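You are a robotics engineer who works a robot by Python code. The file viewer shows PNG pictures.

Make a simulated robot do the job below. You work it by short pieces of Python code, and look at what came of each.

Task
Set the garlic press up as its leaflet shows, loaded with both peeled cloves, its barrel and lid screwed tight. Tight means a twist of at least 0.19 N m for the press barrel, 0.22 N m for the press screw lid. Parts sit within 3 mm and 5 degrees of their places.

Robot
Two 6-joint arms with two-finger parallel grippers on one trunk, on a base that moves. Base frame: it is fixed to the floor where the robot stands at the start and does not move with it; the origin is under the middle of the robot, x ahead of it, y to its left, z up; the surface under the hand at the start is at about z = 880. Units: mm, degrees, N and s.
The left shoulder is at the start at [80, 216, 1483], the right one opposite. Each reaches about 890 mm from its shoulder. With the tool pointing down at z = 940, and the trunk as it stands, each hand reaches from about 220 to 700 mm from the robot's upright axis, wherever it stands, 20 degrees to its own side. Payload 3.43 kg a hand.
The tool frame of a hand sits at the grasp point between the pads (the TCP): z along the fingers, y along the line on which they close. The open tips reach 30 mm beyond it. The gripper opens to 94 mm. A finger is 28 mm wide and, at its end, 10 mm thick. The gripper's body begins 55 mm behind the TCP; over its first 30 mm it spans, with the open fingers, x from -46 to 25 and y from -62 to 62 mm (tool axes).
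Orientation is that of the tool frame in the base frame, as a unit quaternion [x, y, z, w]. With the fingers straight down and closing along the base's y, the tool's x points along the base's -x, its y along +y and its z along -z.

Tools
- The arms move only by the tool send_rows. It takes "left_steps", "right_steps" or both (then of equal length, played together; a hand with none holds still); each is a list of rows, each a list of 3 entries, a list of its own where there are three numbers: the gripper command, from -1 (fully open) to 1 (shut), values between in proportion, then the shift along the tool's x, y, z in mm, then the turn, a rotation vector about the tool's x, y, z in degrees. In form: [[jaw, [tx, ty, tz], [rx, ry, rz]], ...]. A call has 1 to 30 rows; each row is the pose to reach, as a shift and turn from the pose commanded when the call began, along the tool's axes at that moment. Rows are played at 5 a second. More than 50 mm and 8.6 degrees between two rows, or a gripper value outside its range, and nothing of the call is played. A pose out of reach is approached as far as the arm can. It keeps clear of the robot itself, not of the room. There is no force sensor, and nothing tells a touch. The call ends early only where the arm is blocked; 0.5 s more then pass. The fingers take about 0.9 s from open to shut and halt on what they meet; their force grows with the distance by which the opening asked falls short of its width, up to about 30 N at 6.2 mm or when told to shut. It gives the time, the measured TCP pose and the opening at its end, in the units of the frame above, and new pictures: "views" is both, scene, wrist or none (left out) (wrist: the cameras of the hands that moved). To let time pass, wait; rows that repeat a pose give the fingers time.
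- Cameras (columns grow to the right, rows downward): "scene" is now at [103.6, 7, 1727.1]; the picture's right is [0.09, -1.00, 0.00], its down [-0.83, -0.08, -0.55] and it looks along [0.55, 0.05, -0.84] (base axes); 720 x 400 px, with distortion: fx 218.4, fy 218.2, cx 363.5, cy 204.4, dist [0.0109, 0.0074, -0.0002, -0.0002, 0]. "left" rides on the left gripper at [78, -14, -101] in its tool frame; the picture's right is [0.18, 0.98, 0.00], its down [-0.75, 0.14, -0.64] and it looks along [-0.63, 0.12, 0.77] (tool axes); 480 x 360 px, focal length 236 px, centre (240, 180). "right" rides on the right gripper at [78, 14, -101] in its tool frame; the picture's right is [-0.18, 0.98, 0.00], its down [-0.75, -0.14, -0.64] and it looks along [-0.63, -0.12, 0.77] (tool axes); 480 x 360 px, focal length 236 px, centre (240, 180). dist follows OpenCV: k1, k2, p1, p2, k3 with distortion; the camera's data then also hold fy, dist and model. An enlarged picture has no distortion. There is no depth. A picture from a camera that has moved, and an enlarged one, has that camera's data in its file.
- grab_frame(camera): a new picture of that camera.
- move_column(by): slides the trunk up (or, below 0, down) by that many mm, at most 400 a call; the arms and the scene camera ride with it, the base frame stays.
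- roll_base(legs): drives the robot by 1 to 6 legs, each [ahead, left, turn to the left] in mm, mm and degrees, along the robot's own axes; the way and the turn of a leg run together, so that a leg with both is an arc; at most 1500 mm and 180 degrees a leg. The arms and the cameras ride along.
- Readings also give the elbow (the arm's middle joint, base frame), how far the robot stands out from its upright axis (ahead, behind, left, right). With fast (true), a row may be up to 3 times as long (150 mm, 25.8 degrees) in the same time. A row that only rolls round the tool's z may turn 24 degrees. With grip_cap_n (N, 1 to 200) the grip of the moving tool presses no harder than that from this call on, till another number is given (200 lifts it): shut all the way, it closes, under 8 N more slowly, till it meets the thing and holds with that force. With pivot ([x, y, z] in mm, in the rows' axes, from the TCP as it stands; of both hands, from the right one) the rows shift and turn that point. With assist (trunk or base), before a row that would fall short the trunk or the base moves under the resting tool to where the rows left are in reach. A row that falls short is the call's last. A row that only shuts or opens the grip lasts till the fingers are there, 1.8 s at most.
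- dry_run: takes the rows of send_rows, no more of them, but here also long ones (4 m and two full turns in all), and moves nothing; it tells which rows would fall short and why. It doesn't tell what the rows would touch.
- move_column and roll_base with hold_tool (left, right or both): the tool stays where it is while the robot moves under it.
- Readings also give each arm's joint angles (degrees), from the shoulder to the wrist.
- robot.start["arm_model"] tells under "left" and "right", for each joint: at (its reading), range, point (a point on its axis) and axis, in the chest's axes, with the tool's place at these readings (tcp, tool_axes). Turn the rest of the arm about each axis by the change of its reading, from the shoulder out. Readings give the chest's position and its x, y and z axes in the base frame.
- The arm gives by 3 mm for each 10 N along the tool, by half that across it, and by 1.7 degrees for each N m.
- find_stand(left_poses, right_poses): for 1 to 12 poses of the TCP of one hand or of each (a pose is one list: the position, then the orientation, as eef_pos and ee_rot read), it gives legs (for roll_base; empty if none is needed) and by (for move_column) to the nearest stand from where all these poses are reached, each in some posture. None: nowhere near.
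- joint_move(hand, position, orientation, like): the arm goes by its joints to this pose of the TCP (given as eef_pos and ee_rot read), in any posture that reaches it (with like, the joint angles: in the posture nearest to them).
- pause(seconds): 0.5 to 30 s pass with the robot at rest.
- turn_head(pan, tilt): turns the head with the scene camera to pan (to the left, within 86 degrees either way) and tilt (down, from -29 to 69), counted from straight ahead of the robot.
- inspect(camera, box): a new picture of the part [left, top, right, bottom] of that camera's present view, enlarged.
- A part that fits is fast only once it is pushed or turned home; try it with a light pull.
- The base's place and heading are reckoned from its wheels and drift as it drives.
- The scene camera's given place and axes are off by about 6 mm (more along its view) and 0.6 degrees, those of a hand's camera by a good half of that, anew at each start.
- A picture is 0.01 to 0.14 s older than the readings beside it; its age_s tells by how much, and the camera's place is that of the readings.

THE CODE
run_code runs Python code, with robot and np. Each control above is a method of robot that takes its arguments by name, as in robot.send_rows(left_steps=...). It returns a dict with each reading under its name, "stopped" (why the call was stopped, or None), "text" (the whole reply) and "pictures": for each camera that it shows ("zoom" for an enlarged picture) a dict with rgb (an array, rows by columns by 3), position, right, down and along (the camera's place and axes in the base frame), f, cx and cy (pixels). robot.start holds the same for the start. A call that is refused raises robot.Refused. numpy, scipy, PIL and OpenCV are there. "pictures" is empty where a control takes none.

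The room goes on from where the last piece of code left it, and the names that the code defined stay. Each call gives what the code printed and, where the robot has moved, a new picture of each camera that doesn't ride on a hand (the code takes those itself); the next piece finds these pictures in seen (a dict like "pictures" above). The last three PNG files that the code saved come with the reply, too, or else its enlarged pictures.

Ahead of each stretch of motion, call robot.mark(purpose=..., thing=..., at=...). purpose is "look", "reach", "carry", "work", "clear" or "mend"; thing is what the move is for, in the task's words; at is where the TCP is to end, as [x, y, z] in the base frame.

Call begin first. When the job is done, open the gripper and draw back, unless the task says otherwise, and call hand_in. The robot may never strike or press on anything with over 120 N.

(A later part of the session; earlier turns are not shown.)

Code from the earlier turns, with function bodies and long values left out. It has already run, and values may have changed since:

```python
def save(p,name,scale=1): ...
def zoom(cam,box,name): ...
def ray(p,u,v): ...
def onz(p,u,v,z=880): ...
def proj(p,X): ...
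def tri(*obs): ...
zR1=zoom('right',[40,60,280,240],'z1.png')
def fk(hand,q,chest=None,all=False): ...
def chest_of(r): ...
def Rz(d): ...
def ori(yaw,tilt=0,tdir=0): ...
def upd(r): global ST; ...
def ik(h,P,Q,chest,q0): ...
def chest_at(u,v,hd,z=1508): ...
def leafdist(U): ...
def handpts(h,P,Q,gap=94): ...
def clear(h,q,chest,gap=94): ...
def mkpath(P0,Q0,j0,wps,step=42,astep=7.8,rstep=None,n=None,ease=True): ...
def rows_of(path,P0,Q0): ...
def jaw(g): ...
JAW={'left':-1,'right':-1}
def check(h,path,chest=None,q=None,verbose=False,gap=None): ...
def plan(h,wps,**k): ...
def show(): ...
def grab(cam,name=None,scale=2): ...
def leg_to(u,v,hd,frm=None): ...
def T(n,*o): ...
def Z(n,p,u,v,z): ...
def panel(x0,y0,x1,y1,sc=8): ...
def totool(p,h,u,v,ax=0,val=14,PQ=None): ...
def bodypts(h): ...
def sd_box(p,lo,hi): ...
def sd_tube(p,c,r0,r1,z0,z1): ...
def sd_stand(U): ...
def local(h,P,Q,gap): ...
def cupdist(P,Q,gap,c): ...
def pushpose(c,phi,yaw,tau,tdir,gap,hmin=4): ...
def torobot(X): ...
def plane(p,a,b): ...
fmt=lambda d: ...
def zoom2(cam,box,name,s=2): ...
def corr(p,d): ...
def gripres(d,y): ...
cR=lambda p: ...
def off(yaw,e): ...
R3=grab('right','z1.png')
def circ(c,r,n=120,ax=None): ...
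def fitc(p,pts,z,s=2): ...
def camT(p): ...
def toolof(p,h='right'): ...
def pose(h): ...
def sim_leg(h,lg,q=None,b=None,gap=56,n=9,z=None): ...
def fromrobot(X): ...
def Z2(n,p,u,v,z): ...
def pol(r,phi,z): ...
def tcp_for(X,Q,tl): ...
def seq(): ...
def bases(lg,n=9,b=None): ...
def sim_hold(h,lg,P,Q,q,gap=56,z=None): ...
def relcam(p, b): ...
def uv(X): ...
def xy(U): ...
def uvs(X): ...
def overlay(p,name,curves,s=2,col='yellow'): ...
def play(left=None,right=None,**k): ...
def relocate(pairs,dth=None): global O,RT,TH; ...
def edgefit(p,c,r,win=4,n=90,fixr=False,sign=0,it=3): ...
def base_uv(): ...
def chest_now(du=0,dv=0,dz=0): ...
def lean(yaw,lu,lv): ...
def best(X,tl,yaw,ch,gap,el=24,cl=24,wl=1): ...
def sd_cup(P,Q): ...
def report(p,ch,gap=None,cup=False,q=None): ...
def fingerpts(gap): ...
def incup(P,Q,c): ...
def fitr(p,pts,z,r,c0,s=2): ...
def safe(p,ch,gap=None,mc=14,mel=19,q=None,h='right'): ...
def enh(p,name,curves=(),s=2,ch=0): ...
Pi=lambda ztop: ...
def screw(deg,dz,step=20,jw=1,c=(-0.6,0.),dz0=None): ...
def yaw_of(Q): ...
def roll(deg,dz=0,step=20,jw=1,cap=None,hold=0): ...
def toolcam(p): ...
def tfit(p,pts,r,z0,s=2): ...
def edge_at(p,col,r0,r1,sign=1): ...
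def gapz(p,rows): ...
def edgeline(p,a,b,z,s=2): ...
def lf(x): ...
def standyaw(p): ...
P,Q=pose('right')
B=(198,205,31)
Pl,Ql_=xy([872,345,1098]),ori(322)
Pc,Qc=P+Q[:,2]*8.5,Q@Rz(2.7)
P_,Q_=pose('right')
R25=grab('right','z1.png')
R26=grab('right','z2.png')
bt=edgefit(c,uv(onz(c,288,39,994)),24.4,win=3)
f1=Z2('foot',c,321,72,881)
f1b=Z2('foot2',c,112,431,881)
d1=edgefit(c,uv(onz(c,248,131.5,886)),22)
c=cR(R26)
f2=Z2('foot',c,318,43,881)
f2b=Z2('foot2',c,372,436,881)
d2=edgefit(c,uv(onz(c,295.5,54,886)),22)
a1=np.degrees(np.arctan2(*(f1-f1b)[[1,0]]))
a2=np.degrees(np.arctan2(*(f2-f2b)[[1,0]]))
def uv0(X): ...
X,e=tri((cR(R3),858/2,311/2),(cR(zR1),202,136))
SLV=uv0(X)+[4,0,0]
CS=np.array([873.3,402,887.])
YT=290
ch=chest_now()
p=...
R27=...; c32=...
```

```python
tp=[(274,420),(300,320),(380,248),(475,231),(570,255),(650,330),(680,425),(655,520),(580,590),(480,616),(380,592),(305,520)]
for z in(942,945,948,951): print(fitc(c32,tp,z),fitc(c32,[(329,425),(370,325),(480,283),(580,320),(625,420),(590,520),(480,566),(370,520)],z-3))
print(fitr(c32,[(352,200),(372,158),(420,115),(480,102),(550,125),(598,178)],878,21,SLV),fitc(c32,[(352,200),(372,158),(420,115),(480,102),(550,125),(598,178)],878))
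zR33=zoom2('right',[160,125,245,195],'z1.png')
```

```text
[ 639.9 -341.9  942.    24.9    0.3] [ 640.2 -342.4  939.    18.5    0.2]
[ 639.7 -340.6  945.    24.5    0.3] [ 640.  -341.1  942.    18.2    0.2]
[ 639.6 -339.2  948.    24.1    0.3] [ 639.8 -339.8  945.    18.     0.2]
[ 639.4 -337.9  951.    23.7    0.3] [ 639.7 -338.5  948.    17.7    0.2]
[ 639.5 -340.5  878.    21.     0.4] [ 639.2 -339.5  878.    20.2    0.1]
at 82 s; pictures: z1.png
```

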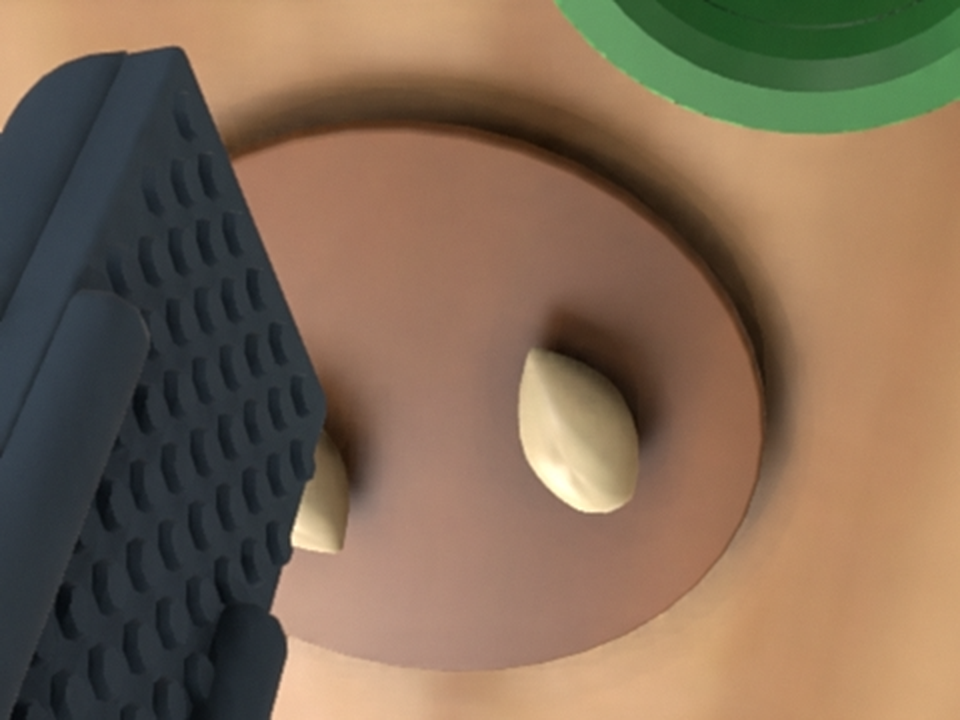

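```python
SLV=np.array([639.6,-340.3,878]);Qg=ori(YT);Pg=xy([SLV[0],SLV[1],967.5])
p=plan('right',[(Pg,Qg,jaw(66))],step=28)+[(Pg,Qg,1)]
if safe(p,chest_now()):
    play(right=p,grip_cap_n=15)
    PQs=pose('right');R28=grab('right','z1.png');zR34=zoom2('right',[165,70,305,175],'z2.png')
```

```text
rows 5 ok True err 0.0 min elbow 76.4 clear [200.5 157.5 194.9 134.6] j5 -105..-96 j7 13..13 j1 88..89
right at [ 640.5 -340.6  965.9] err [ 0.9 -0.3 -1.6] rot err [0.1 0.1 0.1] gap 47.7 q [88.5, 19.8, 0.0, 75.9, 0.0, -95.8, 13.0] chest z 1507.6
at 84 s; pictures: scene, z1.png, z2.png
```

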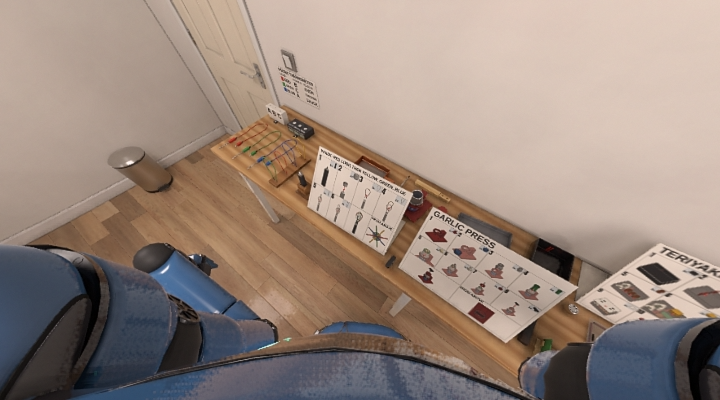

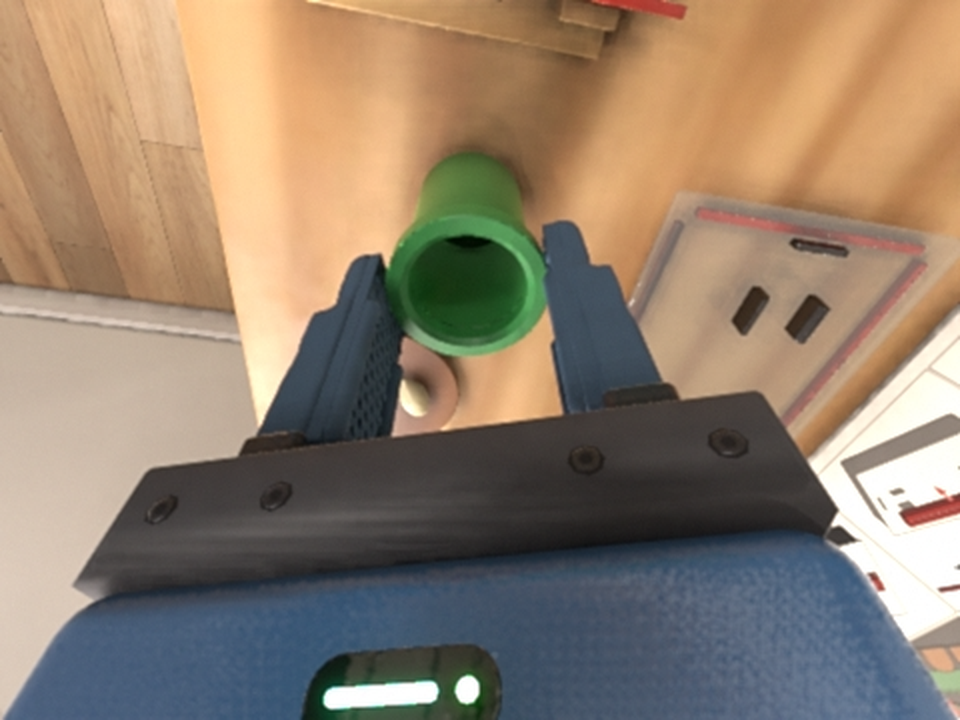

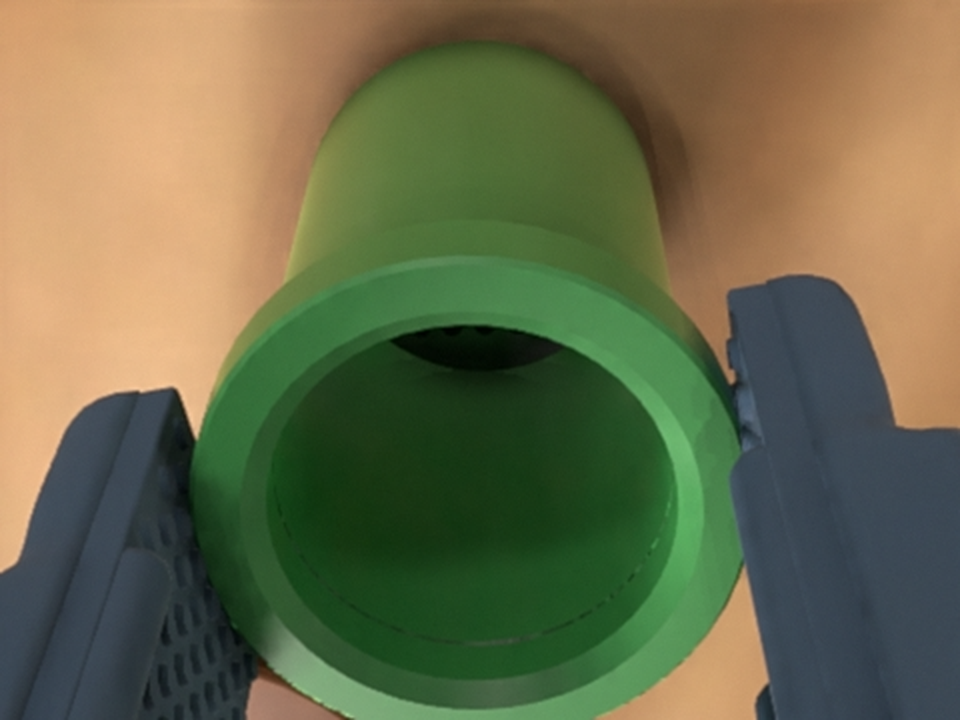

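```python
print(tfit(zR34,[(190,490),(215,400),(300,305),(390,265),(480,256),(580,277),(670,335),(735,430),(735,585),(680,665),(610,712),(330,710),(260,662),(210,580)],24.4,20))
def via(z0=1068): return [(xy([765,-262,z0]),ori(YT),1),(xy([875,-125,1092]),ori(YT),1),(xy([915,90,1100]),ori(YT),1),(xy([895,290,1106]),ori(YT),1)]
p=plan('right',[(xy([645,-340,1015]),Qg,1)]+via()+[(xy([CS[0],CS[1],1102]),Qg,1)],step=45)
if safe(p,chest_now(),50,mc=25):
    robot.mark(purpose='carry',thing='green sleeve',at=[float(x) for x in xy([CS[0],CS[1],1024])])
    play(right=p)
    R29=grab('right','z1.png');zR35=zoom2('right',[165,70,305,175],None);c35=cR(zR35);enh(c35,'z2.png')
    zS20=zoom2('scene',[385,160,455,225],'z3.png')
```

```text
[ 0.7 -0.7 20.3  0.4]
rows 22 ok True err 0.0 min elbow 57.6 clear [99.4 43.2 90.6 43.7] j5 -113..-100 j7 13..105 j1 -3..88
right at [ 873.5  403.2 1105.9] err [0.2 1.2 3.9] rot err [-0.1 -0.  -0. ] gap 47.7 q [-3.5, 45.1, 0.0, 57.8, -0.1, -102.8, 105.0] chest z 1507.6
at 89 s; pictures: scene, z1.png, z2.png, z3.png
```

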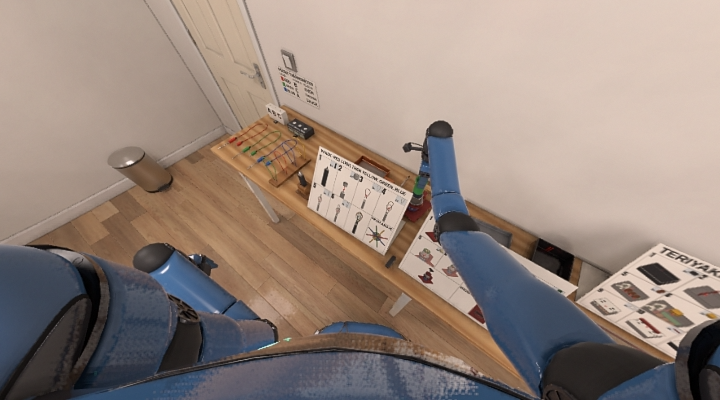

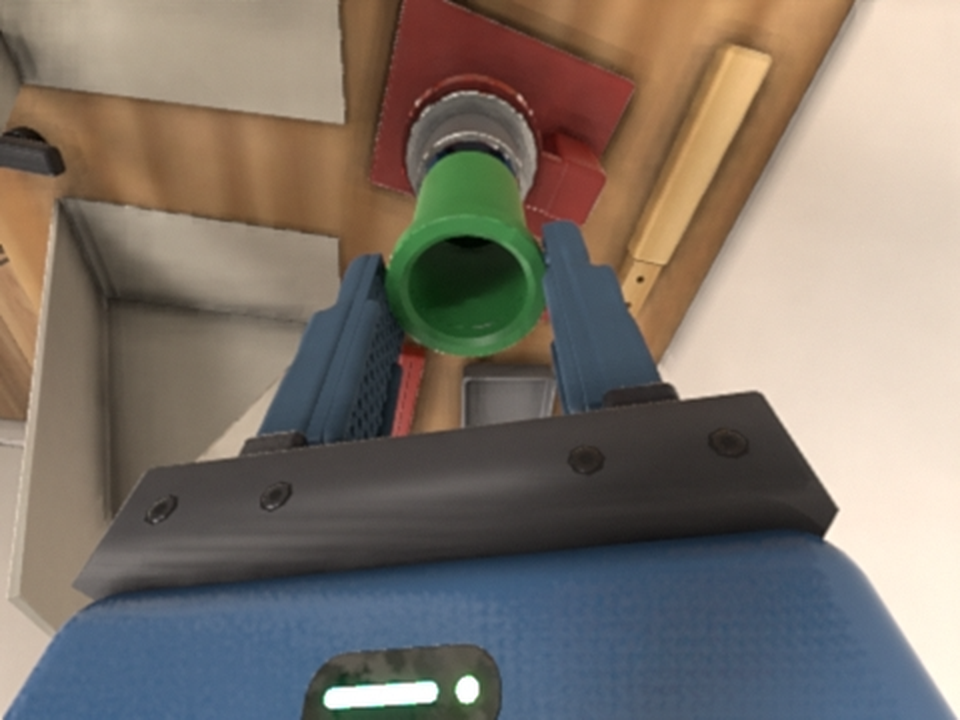

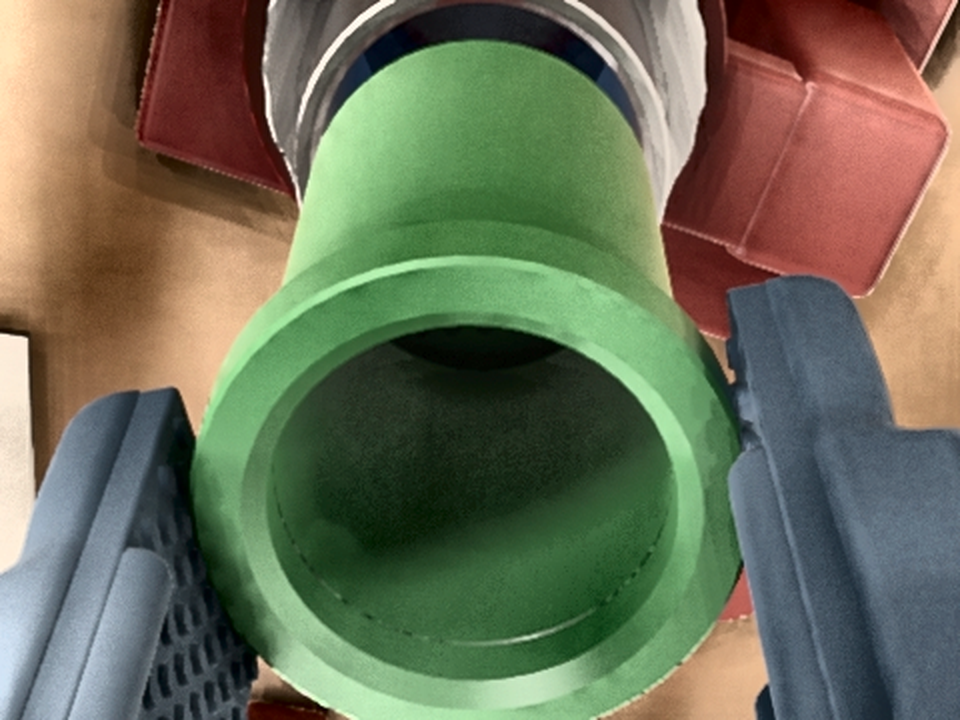

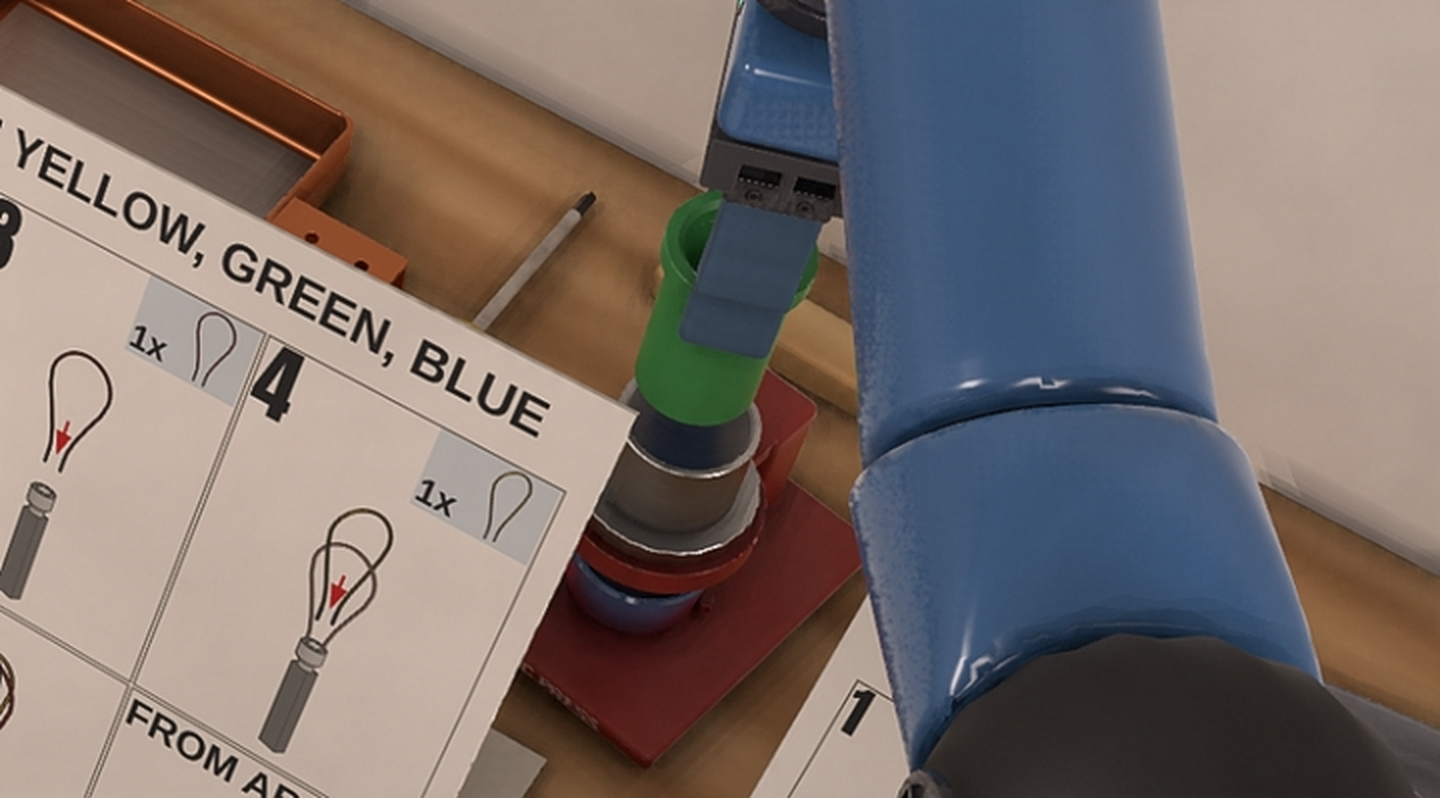

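```python
zR36=zoom2('right',[192,34,280,100],None);c36=cR(zR36);enh(c36,'z1.png')
print(uv(pose('right')[0]))
```

```text
[ 873.5  403.2 1105.9]
at 89 s; pictures: z1.png
```

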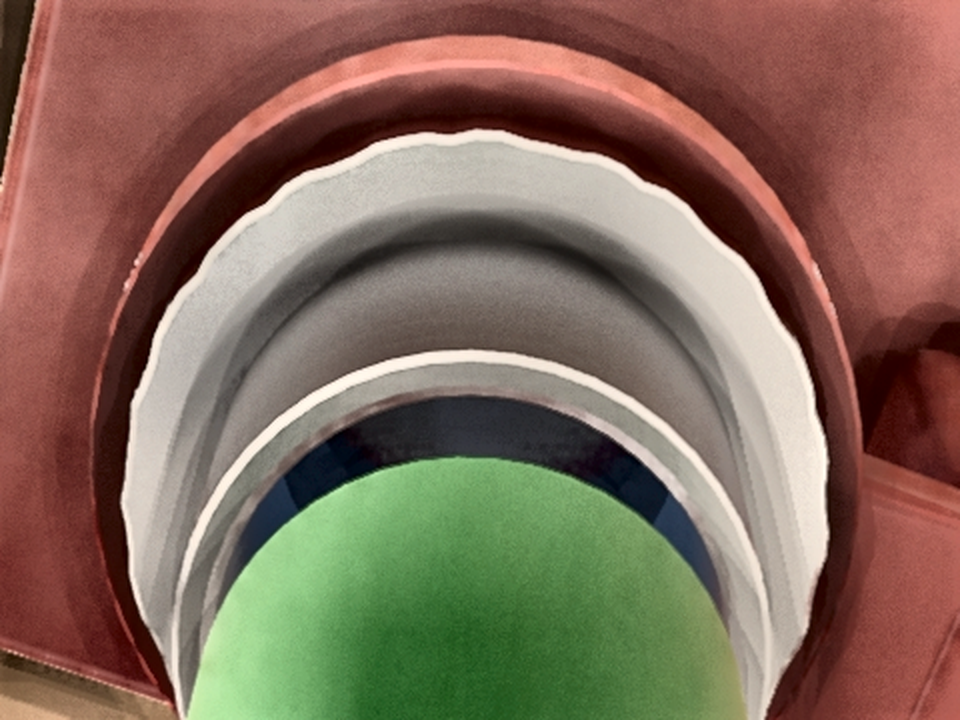

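```python
def tfitz(p,pts,z,s=2):
    q=toolcam(p);X=np.array([onz(q,u/s,v/s,z)[:2] for u,v in pts]);A=np.c_[2*X,np.ones(len(X))];k=np.linalg.lstsq(A,(X**2).sum(1),rcond=None)[0]
    r=np.sqrt(k[2]+k[0]**2+k[1]**2);return np.array([k[0],k[1],z,r,np.abs(np.linalg.norm(X-k[:2],axis=1)-r).max()])
rim=[(172,660),(178,590),(205,505),(270,420),(360,367),(470,349),(580,370),(670,428),(735,510),(765,590),(772,660)]
fl=[(122,500),(132,400),(172,305),(240,215),(300,175),(400,139),(480,128),(555,140),(690,202),(785,325),(828,460),(828,540)]
rg=[(90,470),(97,380),(128,285),(190,185),(300,98),(470,59),(620,90),(730,160),(818,270),(855,390),(862,470)]
sb=[(200,660),(235,575),(300,512),(380,470),(470,457),(570,473),(650,522),(715,605),(738,680)]
print(tfit(zR36,rim,24.6,110),tfit(zR36,fl,32.7,146),tfit(zR36,rg,36.85,155),'sleeve foot',tfit(zR36,sb,21,88))
for z in(108,110,112): print(tfitz(zR36,rim,z),tfitz(zR36,fl,z+36.5),tfitz(zR36,rg,z+45.5))
for z in(85,88): print(tfitz(zR36,sb,z))
```

```text
[ -1.6  -1.1 110.4   0.2] [ -1.4  -1.  145.5   0.2] [ -2.   -1.1 155.6   0.3] sleeve foot [-0.3 -0.9 91.4  0.2]
[ -0.8  -0.9 108.   24.3   0.2] [ -1.1  -0.9 144.5  32.6   0.2] [ -1.3  -1.  153.5  36.5   0.3]
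[ -1.5  -1.1 110.   24.6   0.2] [ -1.7  -1.1 146.5  32.8   0.2] [ -1.9  -1.1 155.5  36.8   0.3]
[ -2.2  -1.3 112.   24.8   0.2] [ -2.3  -1.2 148.5  33.1   0.2] [ -2.5  -1.2 157.5  37.1   0.3]
[ 2.2 -0.3 85.  20.3  0.2]
[ 1.  -0.6 88.  20.6  0.2]
at 89 s; pictures: none, as the robot has not moved
```

```python
P0,Q0=pose('right');s_=[-2.3,-0.45]
rows=[[1,[s_[0],s_[1],z],[0,0,0]] for z in(8,16,22,28,39,53,67,77,82.5)]
r=upd(robot.send_rows(right_steps=rows));P,Q=pose('right');print(Q0.T@(P-P0),r['right_finger_gap'],r['right_joint angles'])
R30=grab('right','z1.png');zR37=zoom2('right',[155,55,315,185],None);enh(cR(zR37),'z2.png')
zS21=zoom2('scene',[385,160,455,225],'z3.png')
```

```text
[-3.8 -1.3 79.7] 47.7 [-3.2, 45.9, 0.0, 41.9, 0.1, -87.8, 104.6]
at 91 s; pictures: scene, z1.png, z2.png, z3.png
```

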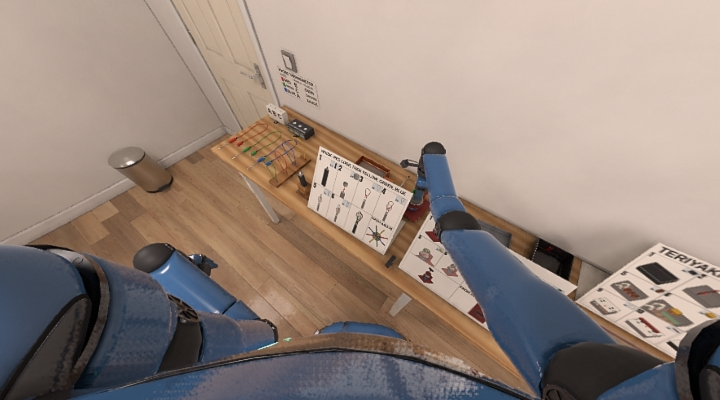

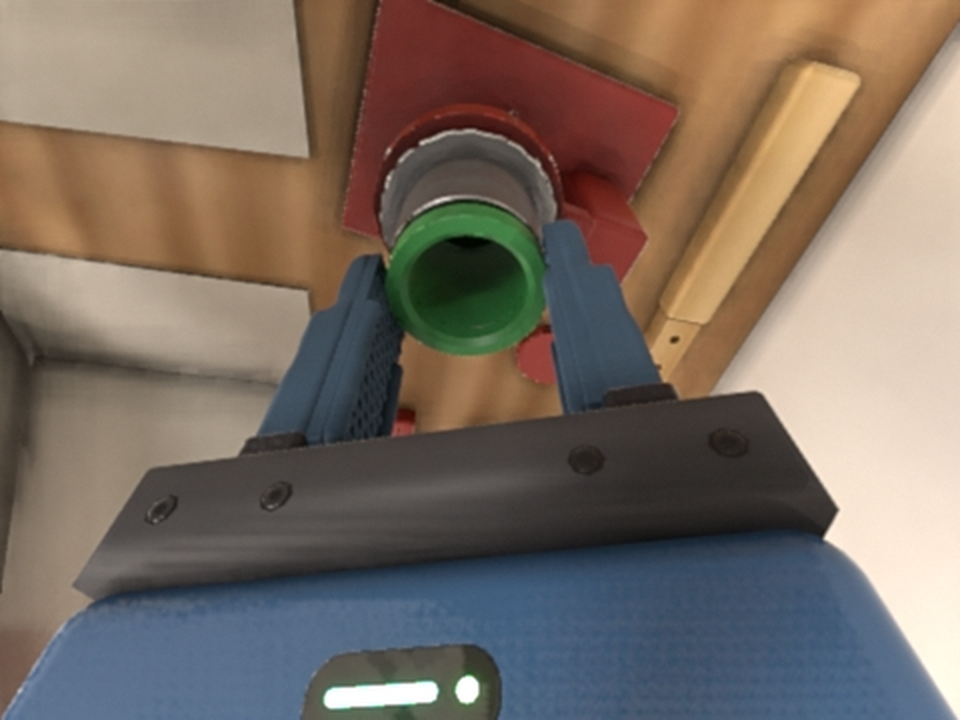

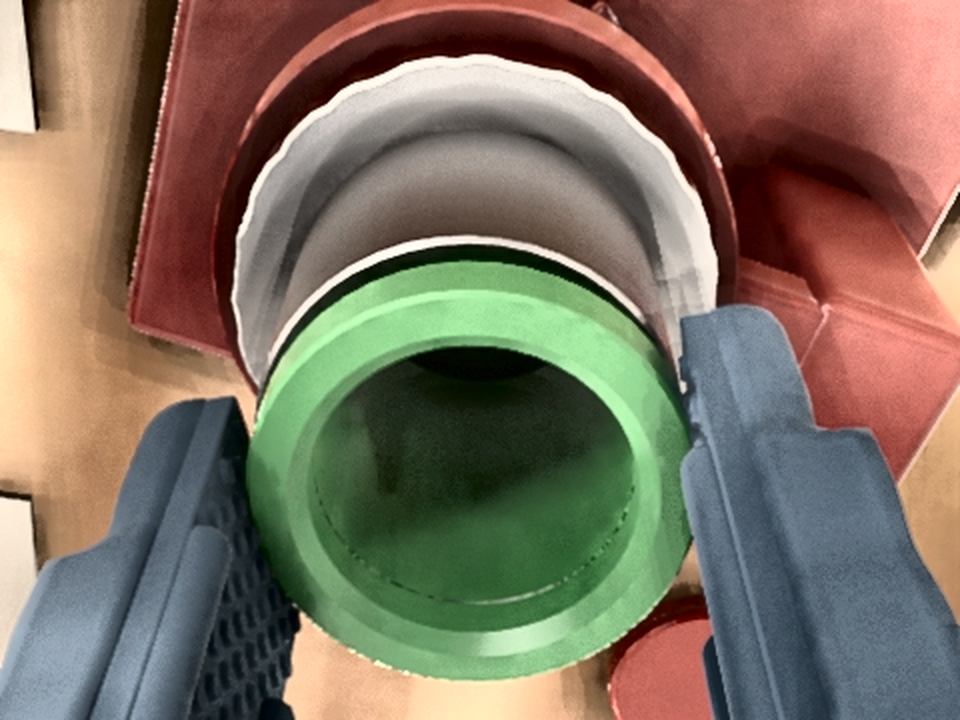

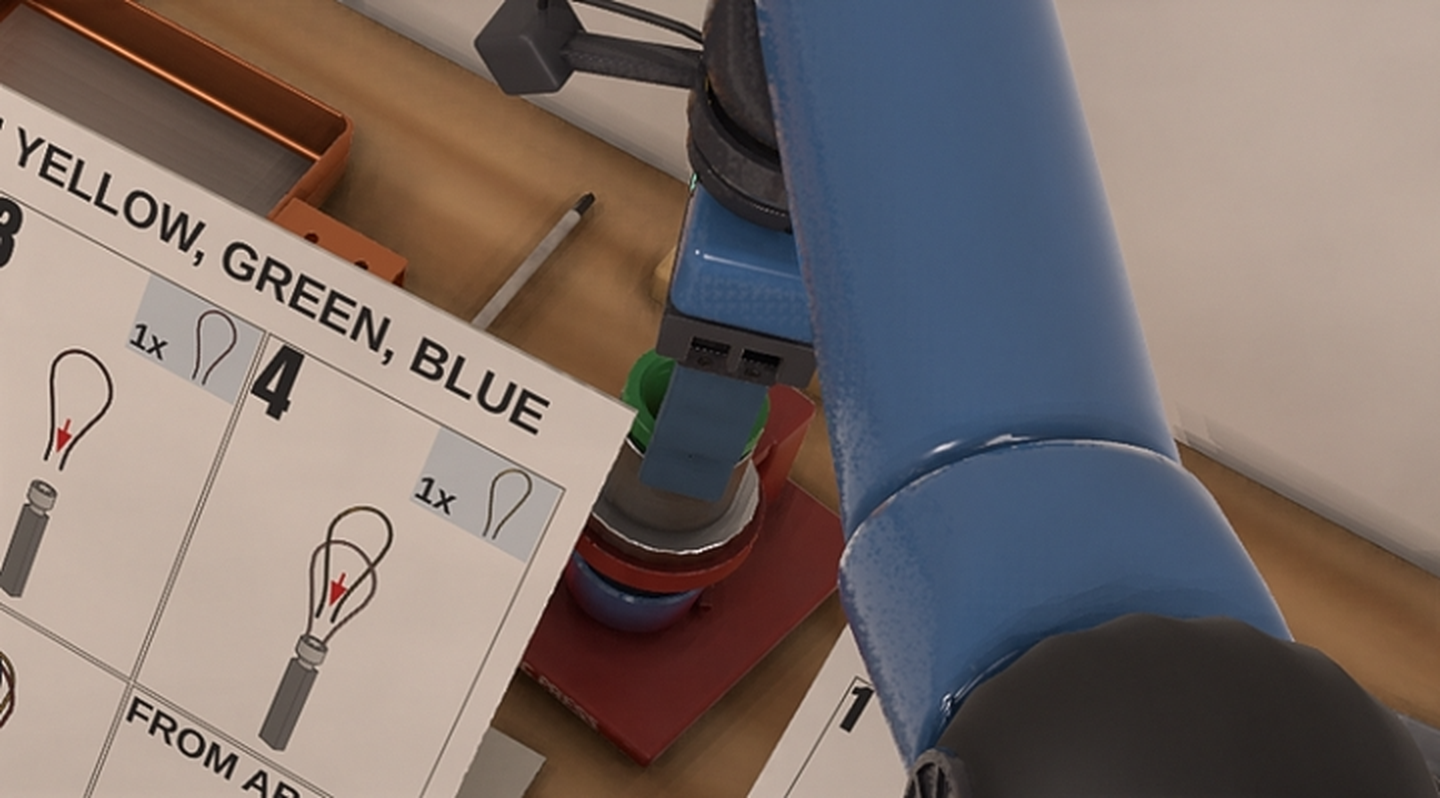

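```python
c33=cR(zR33);a=Z2('tip',c33,533,350,889);b=Z2('end',c33,602,508,889);cc=Z2('mid',c33,578,432,889)
ya=np.degrees(np.arctan2(*(b-a)[[1,0]]))%360;print(ya,np.linalg.norm(b-a))
print('saucer',fitc(c33,[(230,160),(400,125),(600,180),(720,290),(762,420),(720,560),(600,648),(450,670),(300,640)],882))
CL1=cc.copy();Y1=ya
P,Q=pose('right');jo=jaw(62)
w=[(xy([CS[0]+1,CS[1]-3,1062]),ori(YT),jo),(xy([897,280,1095]),ori(YT),jaw(45)),(xy([915,90,1098]),ori(YT),jaw(40)),(xy([872,-130,1088]),ori(YT),jaw(40)),(xy([755,-290,1050]),ori((YT+Y1)/2),jaw(40)),(xy([CL1[0],CL1[1],965]),ori(Y1),jaw(40))]
p=[(P,Q,jo)]+mkpath(P,Q,jo,w,step=46)
if safe(p,chest_now(),mc=25):
    robot.mark(purpose='reach',thing='peeled clove',at=[float(x) for x in xy([CL1[0],CL1[1],913])])
    r=upd(robot.send_rows(right_steps=rows_of(p,P+Q[:,2]*1.5,Q)));JAW['right']=jaw(40);print(uv(pose('right')[0]),r['right_joint angles'])
    R31=grab('right','z1.png');pp=proj(cR(R31),xy(CL1))[0]
    zR38=zoom2('right',[pp[0]-90,pp[1]-50,pp[0]+50,pp[1]+55],'z2.png');c38=cR(zR38)
    zS22=zoom2('scene',[395,178,440,228],'z3.png')
```

```text
tip [ 619.4 -432.1  889. ]
end [ 630.1 -455.2  889. ]
mid [ 625.9 -443.6  889. ]
294.8406156566709 25.51135843711648
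saucer [ 606.8 -450.6  882.    43.1    0.4]
rows 25 ok True err 0.0 min elbow 41.5 clear [101.2  43.8  78.8  42.4] j5 -113..-85 j7 2..105 j1 -3..95
[ 625.2 -442.6  961. ] [95.5, 36.4, 0.0, 47.7, 0.2, -83.7, 1.1]
at 97 s; pictures: scene, z1.png, z2.png, z3.png
```

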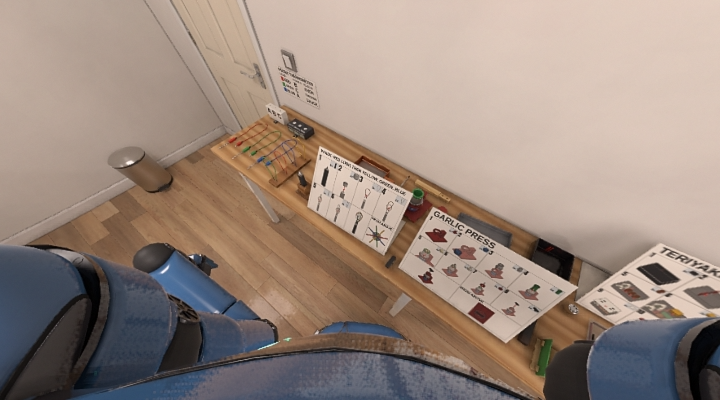

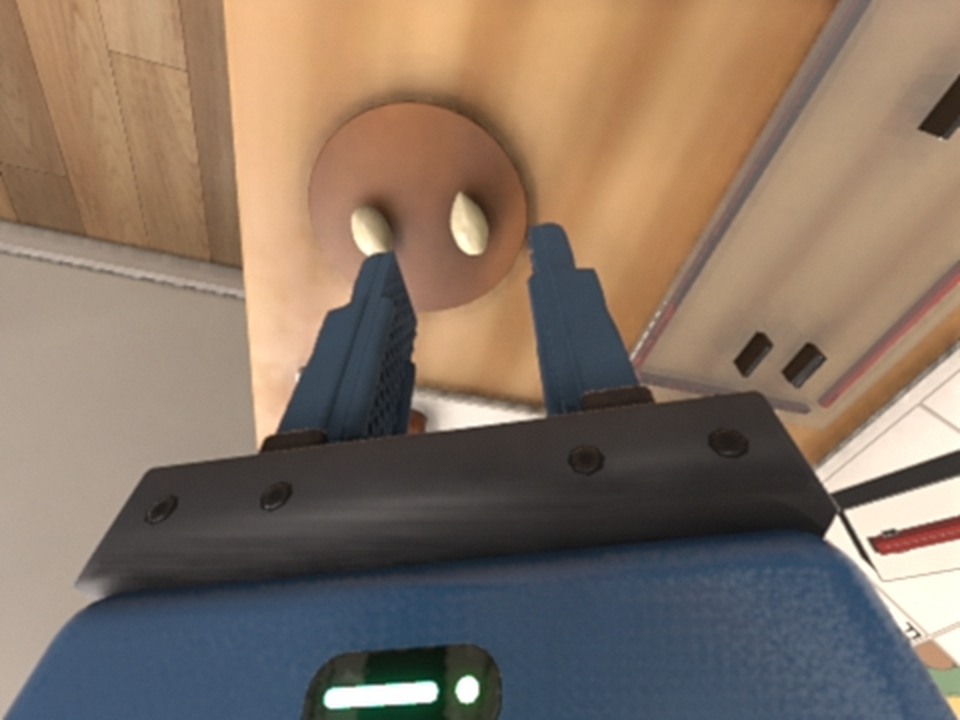

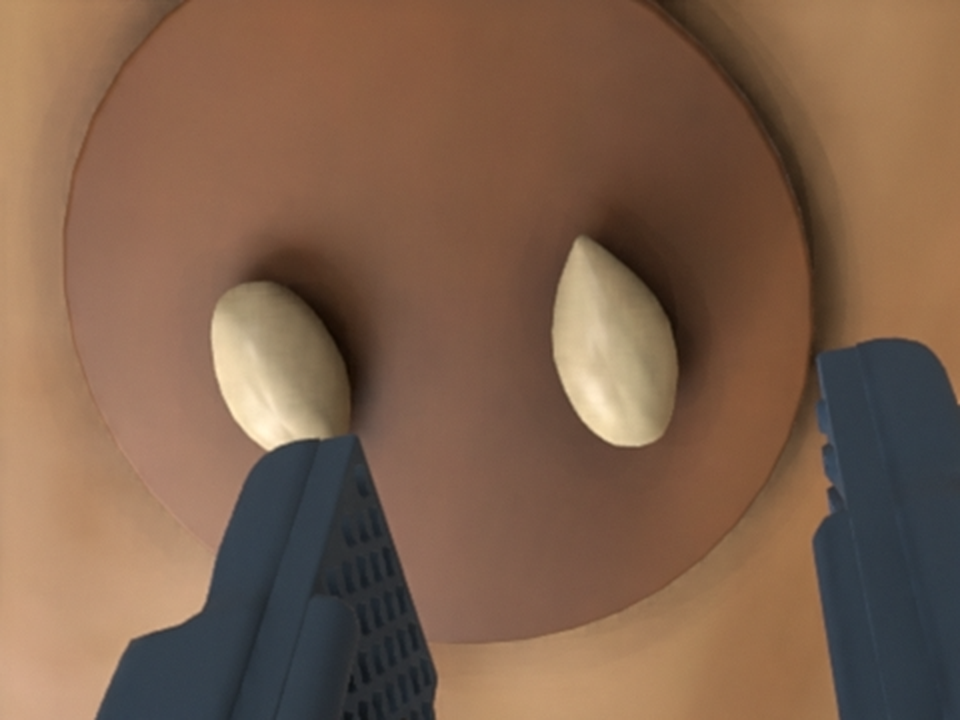

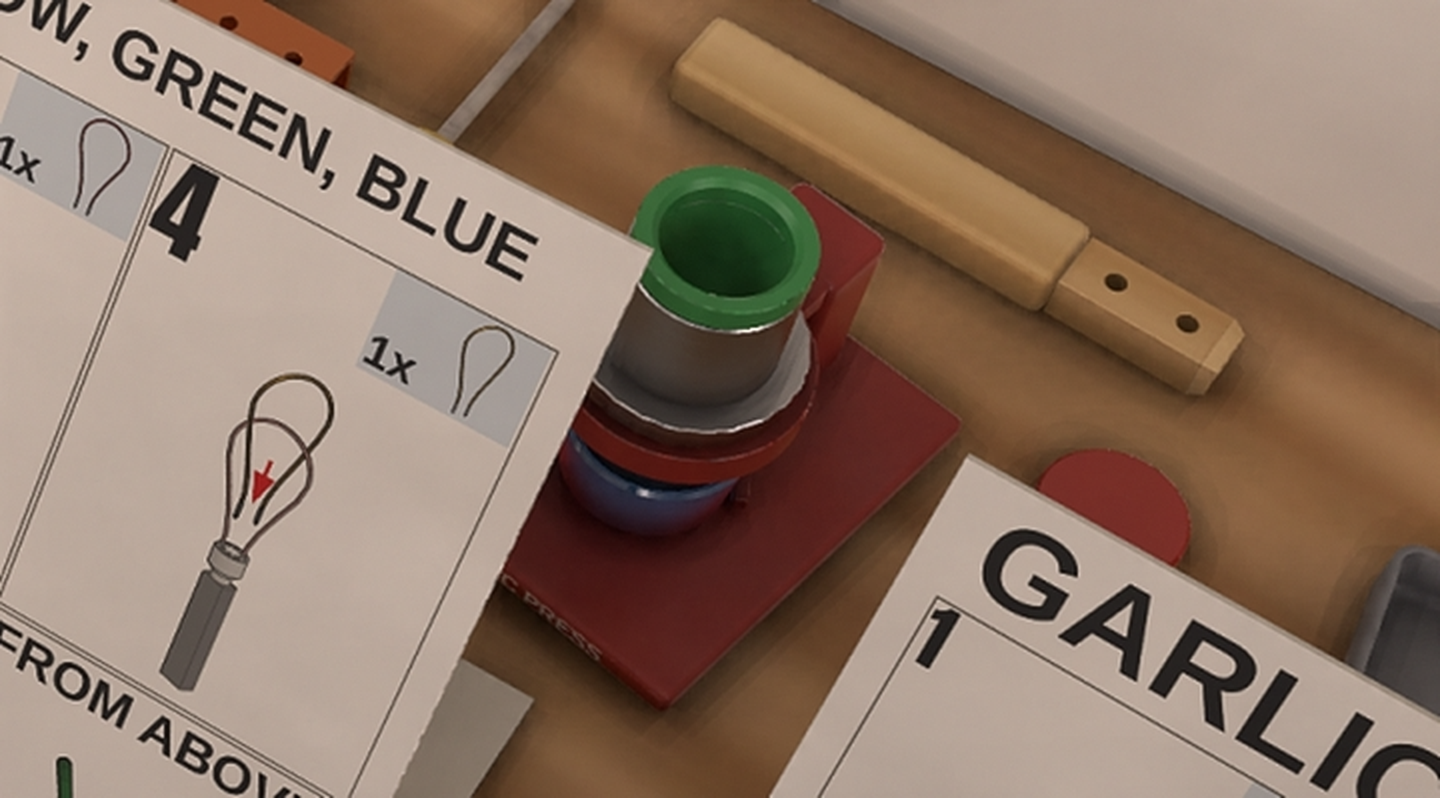

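```python
sp=[(65,250),(90,120),(180,5),(660,3),(750,110),(808,250),(800,400),(720,545),(600,620),(470,643),(210,548),(110,430)]
sp33=[(230,160),(400,125),(600,180),(720,290),(762,420),(720,560),(600,648),(450,670),(300,640)]
for z in(878,882,886): print(fitc(c38,sp,z),fitc(c33,sp33,z))
T('tip',(c33,533/2,350/2),(c38,581/2,236/2));T('mid',(c33,578/2,432/2),(c38,615/2,347/2))
for z in(886,889):
    a=Z2('tip',c38,581,236,z);b=Z2('end',c38,642,443,z);l=Z2('l',c38,554,355,z);r_=Z2('r',c38,676,345,z);print(np.linalg.norm(a-b),np.linalg.norm(l-r_),np.degrees(np.arctan2(*(b-a)[[1,0]]))%360)
a=Z2('c2 end',c38,245,284,888);b=Z2('c2 tip',c33,341,551,888);Z2('c2 mid',c38,281,372,888);print(np.degrees(np.arctan2(*(b-a)[[1,0]]))%360)
print('table',T('lid corner',(cR(R27),633/2,157/2),(cR(R28),680/2,192/2)),T('holder',(cR(R27),565/2,54/2),(cR(R28),598/2,58/2)))
```

```text
[ 606.3 -452.6  878.    43.9    0.5] [ 606.4 -453.7  878.    43.8    0.4]
[ 606.3 -450.7  882.    43.     0.5] [ 606.8 -450.6  882.    43.1    0.4]
[ 606.3 -448.9  886.    42.     0.5] [ 607.1 -447.5  886.    42.4    0.4]
tip [ 619.  -433.8  886.4] [0.3, 0.3]
mid [ 625.6 -445.2  886.7] [0.3, 0.3]
tip [ 618.8 -433.8  886. ]
end [ 631.4 -456.3  886. ]
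l [ 618.8 -448.   886. ]
r [ 632.1 -443.4  886. ]
25.763306563159635 14.028112878624032 299.35063103334846
tip [ 618.6 -432.7  889. ]
end [ 631.  -454.8  889. ]
l [ 618.7 -446.7  889. ]
r [ 631.7 -442.1  889. ]
25.322223420725837 13.787943236743926 299.3506310333485
c2 end [ 584.1 -447.4  888. ]
c2 tip [ 597.3 -468.8  888. ]
c2 mid [ 589.  -456.8  888. ]
301.7096364305032
lid corner [ 720.  -319.2  882. ] [0.1, 0.1]
holder [ 673.  -281.8  884. ] [0.2, 0.2]
table [ 720.  -319.2  882. ] [ 673.  -281.8  884. ]
at 97 s; pictures: none, as the robot has not moved
```

```python
CL1=np.array([625.5,-445,887.5]);CL2=np.array([589.6,-457.6,887.5])
Qg=ori(299);Pg=xy([CL1[0],CL1[1],912.3])
p=plan('right',[(Pg,Qg,jaw(30))],step=22)+[(Pg,Qg,1)]
if safe(p,chest_now()):
    play(right=p,grip_cap_n=6)
    R32=grab('right','z1.png');zR39=zoom2('right',[185,90,285,165],'z2.png')
```

```text
rows 5 ok True err 0.0 min elbow 21.9 clear [218.  210.8 233.9 182.2] j5 -81..-67 j7 -3..0 j1 96..96
right at [ 626.9 -445.1  915.8] err [ 1.4 -0.1  3.5] rot err [-0.1  0.2  0.1] gap 12.6 q [95.4, 47.7, 0.0, 16.9, -0.2, -64.8, -3.0] chest z 1506.9
at 100 s; pictures: scene, z1.png, z2.png
```

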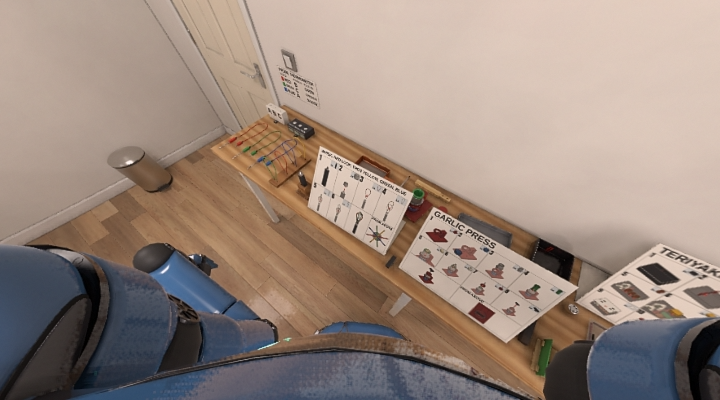

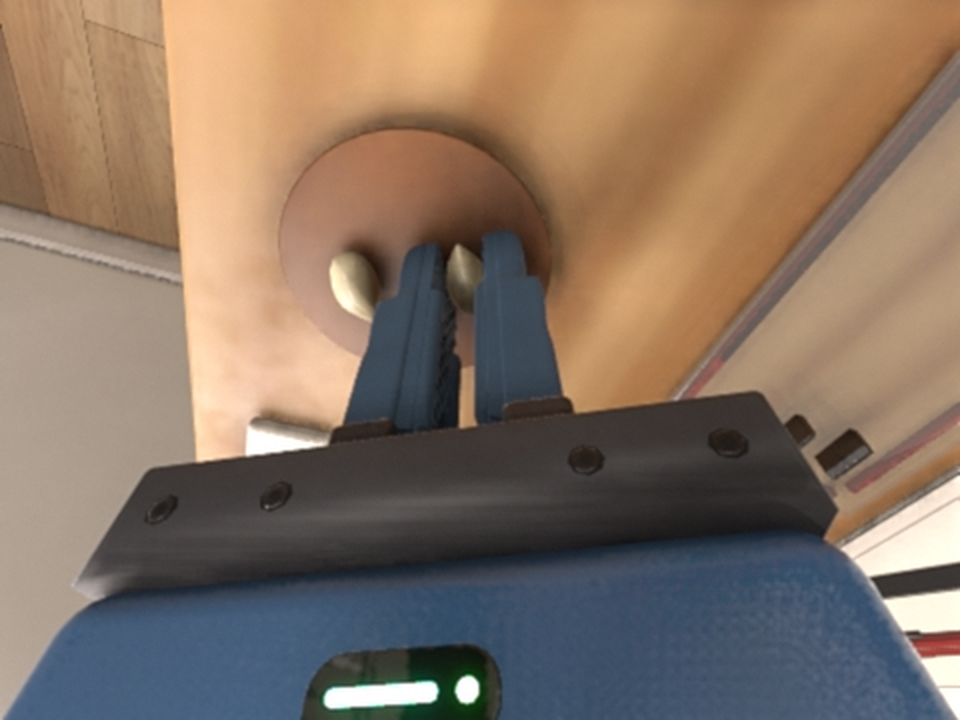

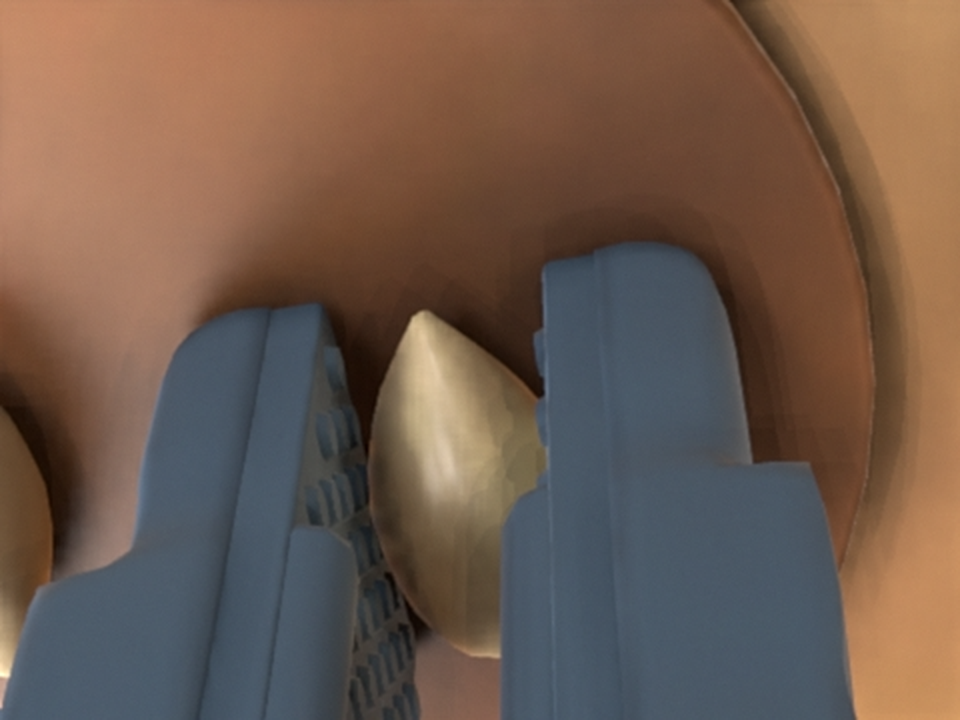

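```python
sa=tfit(R32,[(279,240),(310,165),(400,129),(490,155),(545,225),(548,280),(330,340),(295,295)],43,32);print('saucer in tool',sa)
q_=toolcam(zR39);print('clove mid',onz(q_,465/2,490/2,sa[2]-6),'tip',onz(q_,422/2,312/2,sa[2]-5))
print('clove2',uv(onz(cR(R32),355/2,286/2,uv(pose('right')[0])[2]-sa[2]+6)))
Y2=299
p=plan('right',[(xy([630,-432,965]),Qg,1),(xy([755,-285,1052]),ori(295),1)]+via()[1:3]+[(xy([895,290,1095]),ori(YT),1),(xy([CS[0],CS[1],1066]),ori(YT),1)],step=45)
if safe(p,chest_now(),14,mc=25,mel=14):
    robot.mark(purpose='carry',thing='peeled clove',at=[float(x) for x in xy([CS[0],CS[1],1037])])
    play(right=p)
    R33=grab('right','z1.png');zR40=zoom2('right',[165,55,305,160],None);c40=cR(zR40);enh(c40,'z2.png')
```

```text
saucer in tool [  2.8 -17.1  34.6   0.6]
clove mid [-0.2 -1.2 28.6] tip [12.2 -1.4 29.6]
clove2 [ 592.8 -458.6  887.2]
rows 24 ok True err 0.0 min elbow 38.2 clear [101.2  45.2  81.7  43.4] j5 -113..-78 j7 -3..105 j1 -3..95
right at [ 874.   399.1 1067. ] err [ 0.7 -2.9  1. ] rot err [ 0.  -0.1  0.1] gap 12.5 q [-3.3, 44.2, 0.0, 52.6, 0.0, -96.6, 104.7] chest z 1506.8
at 106 s; pictures: scene, z1.png, z2.png
```

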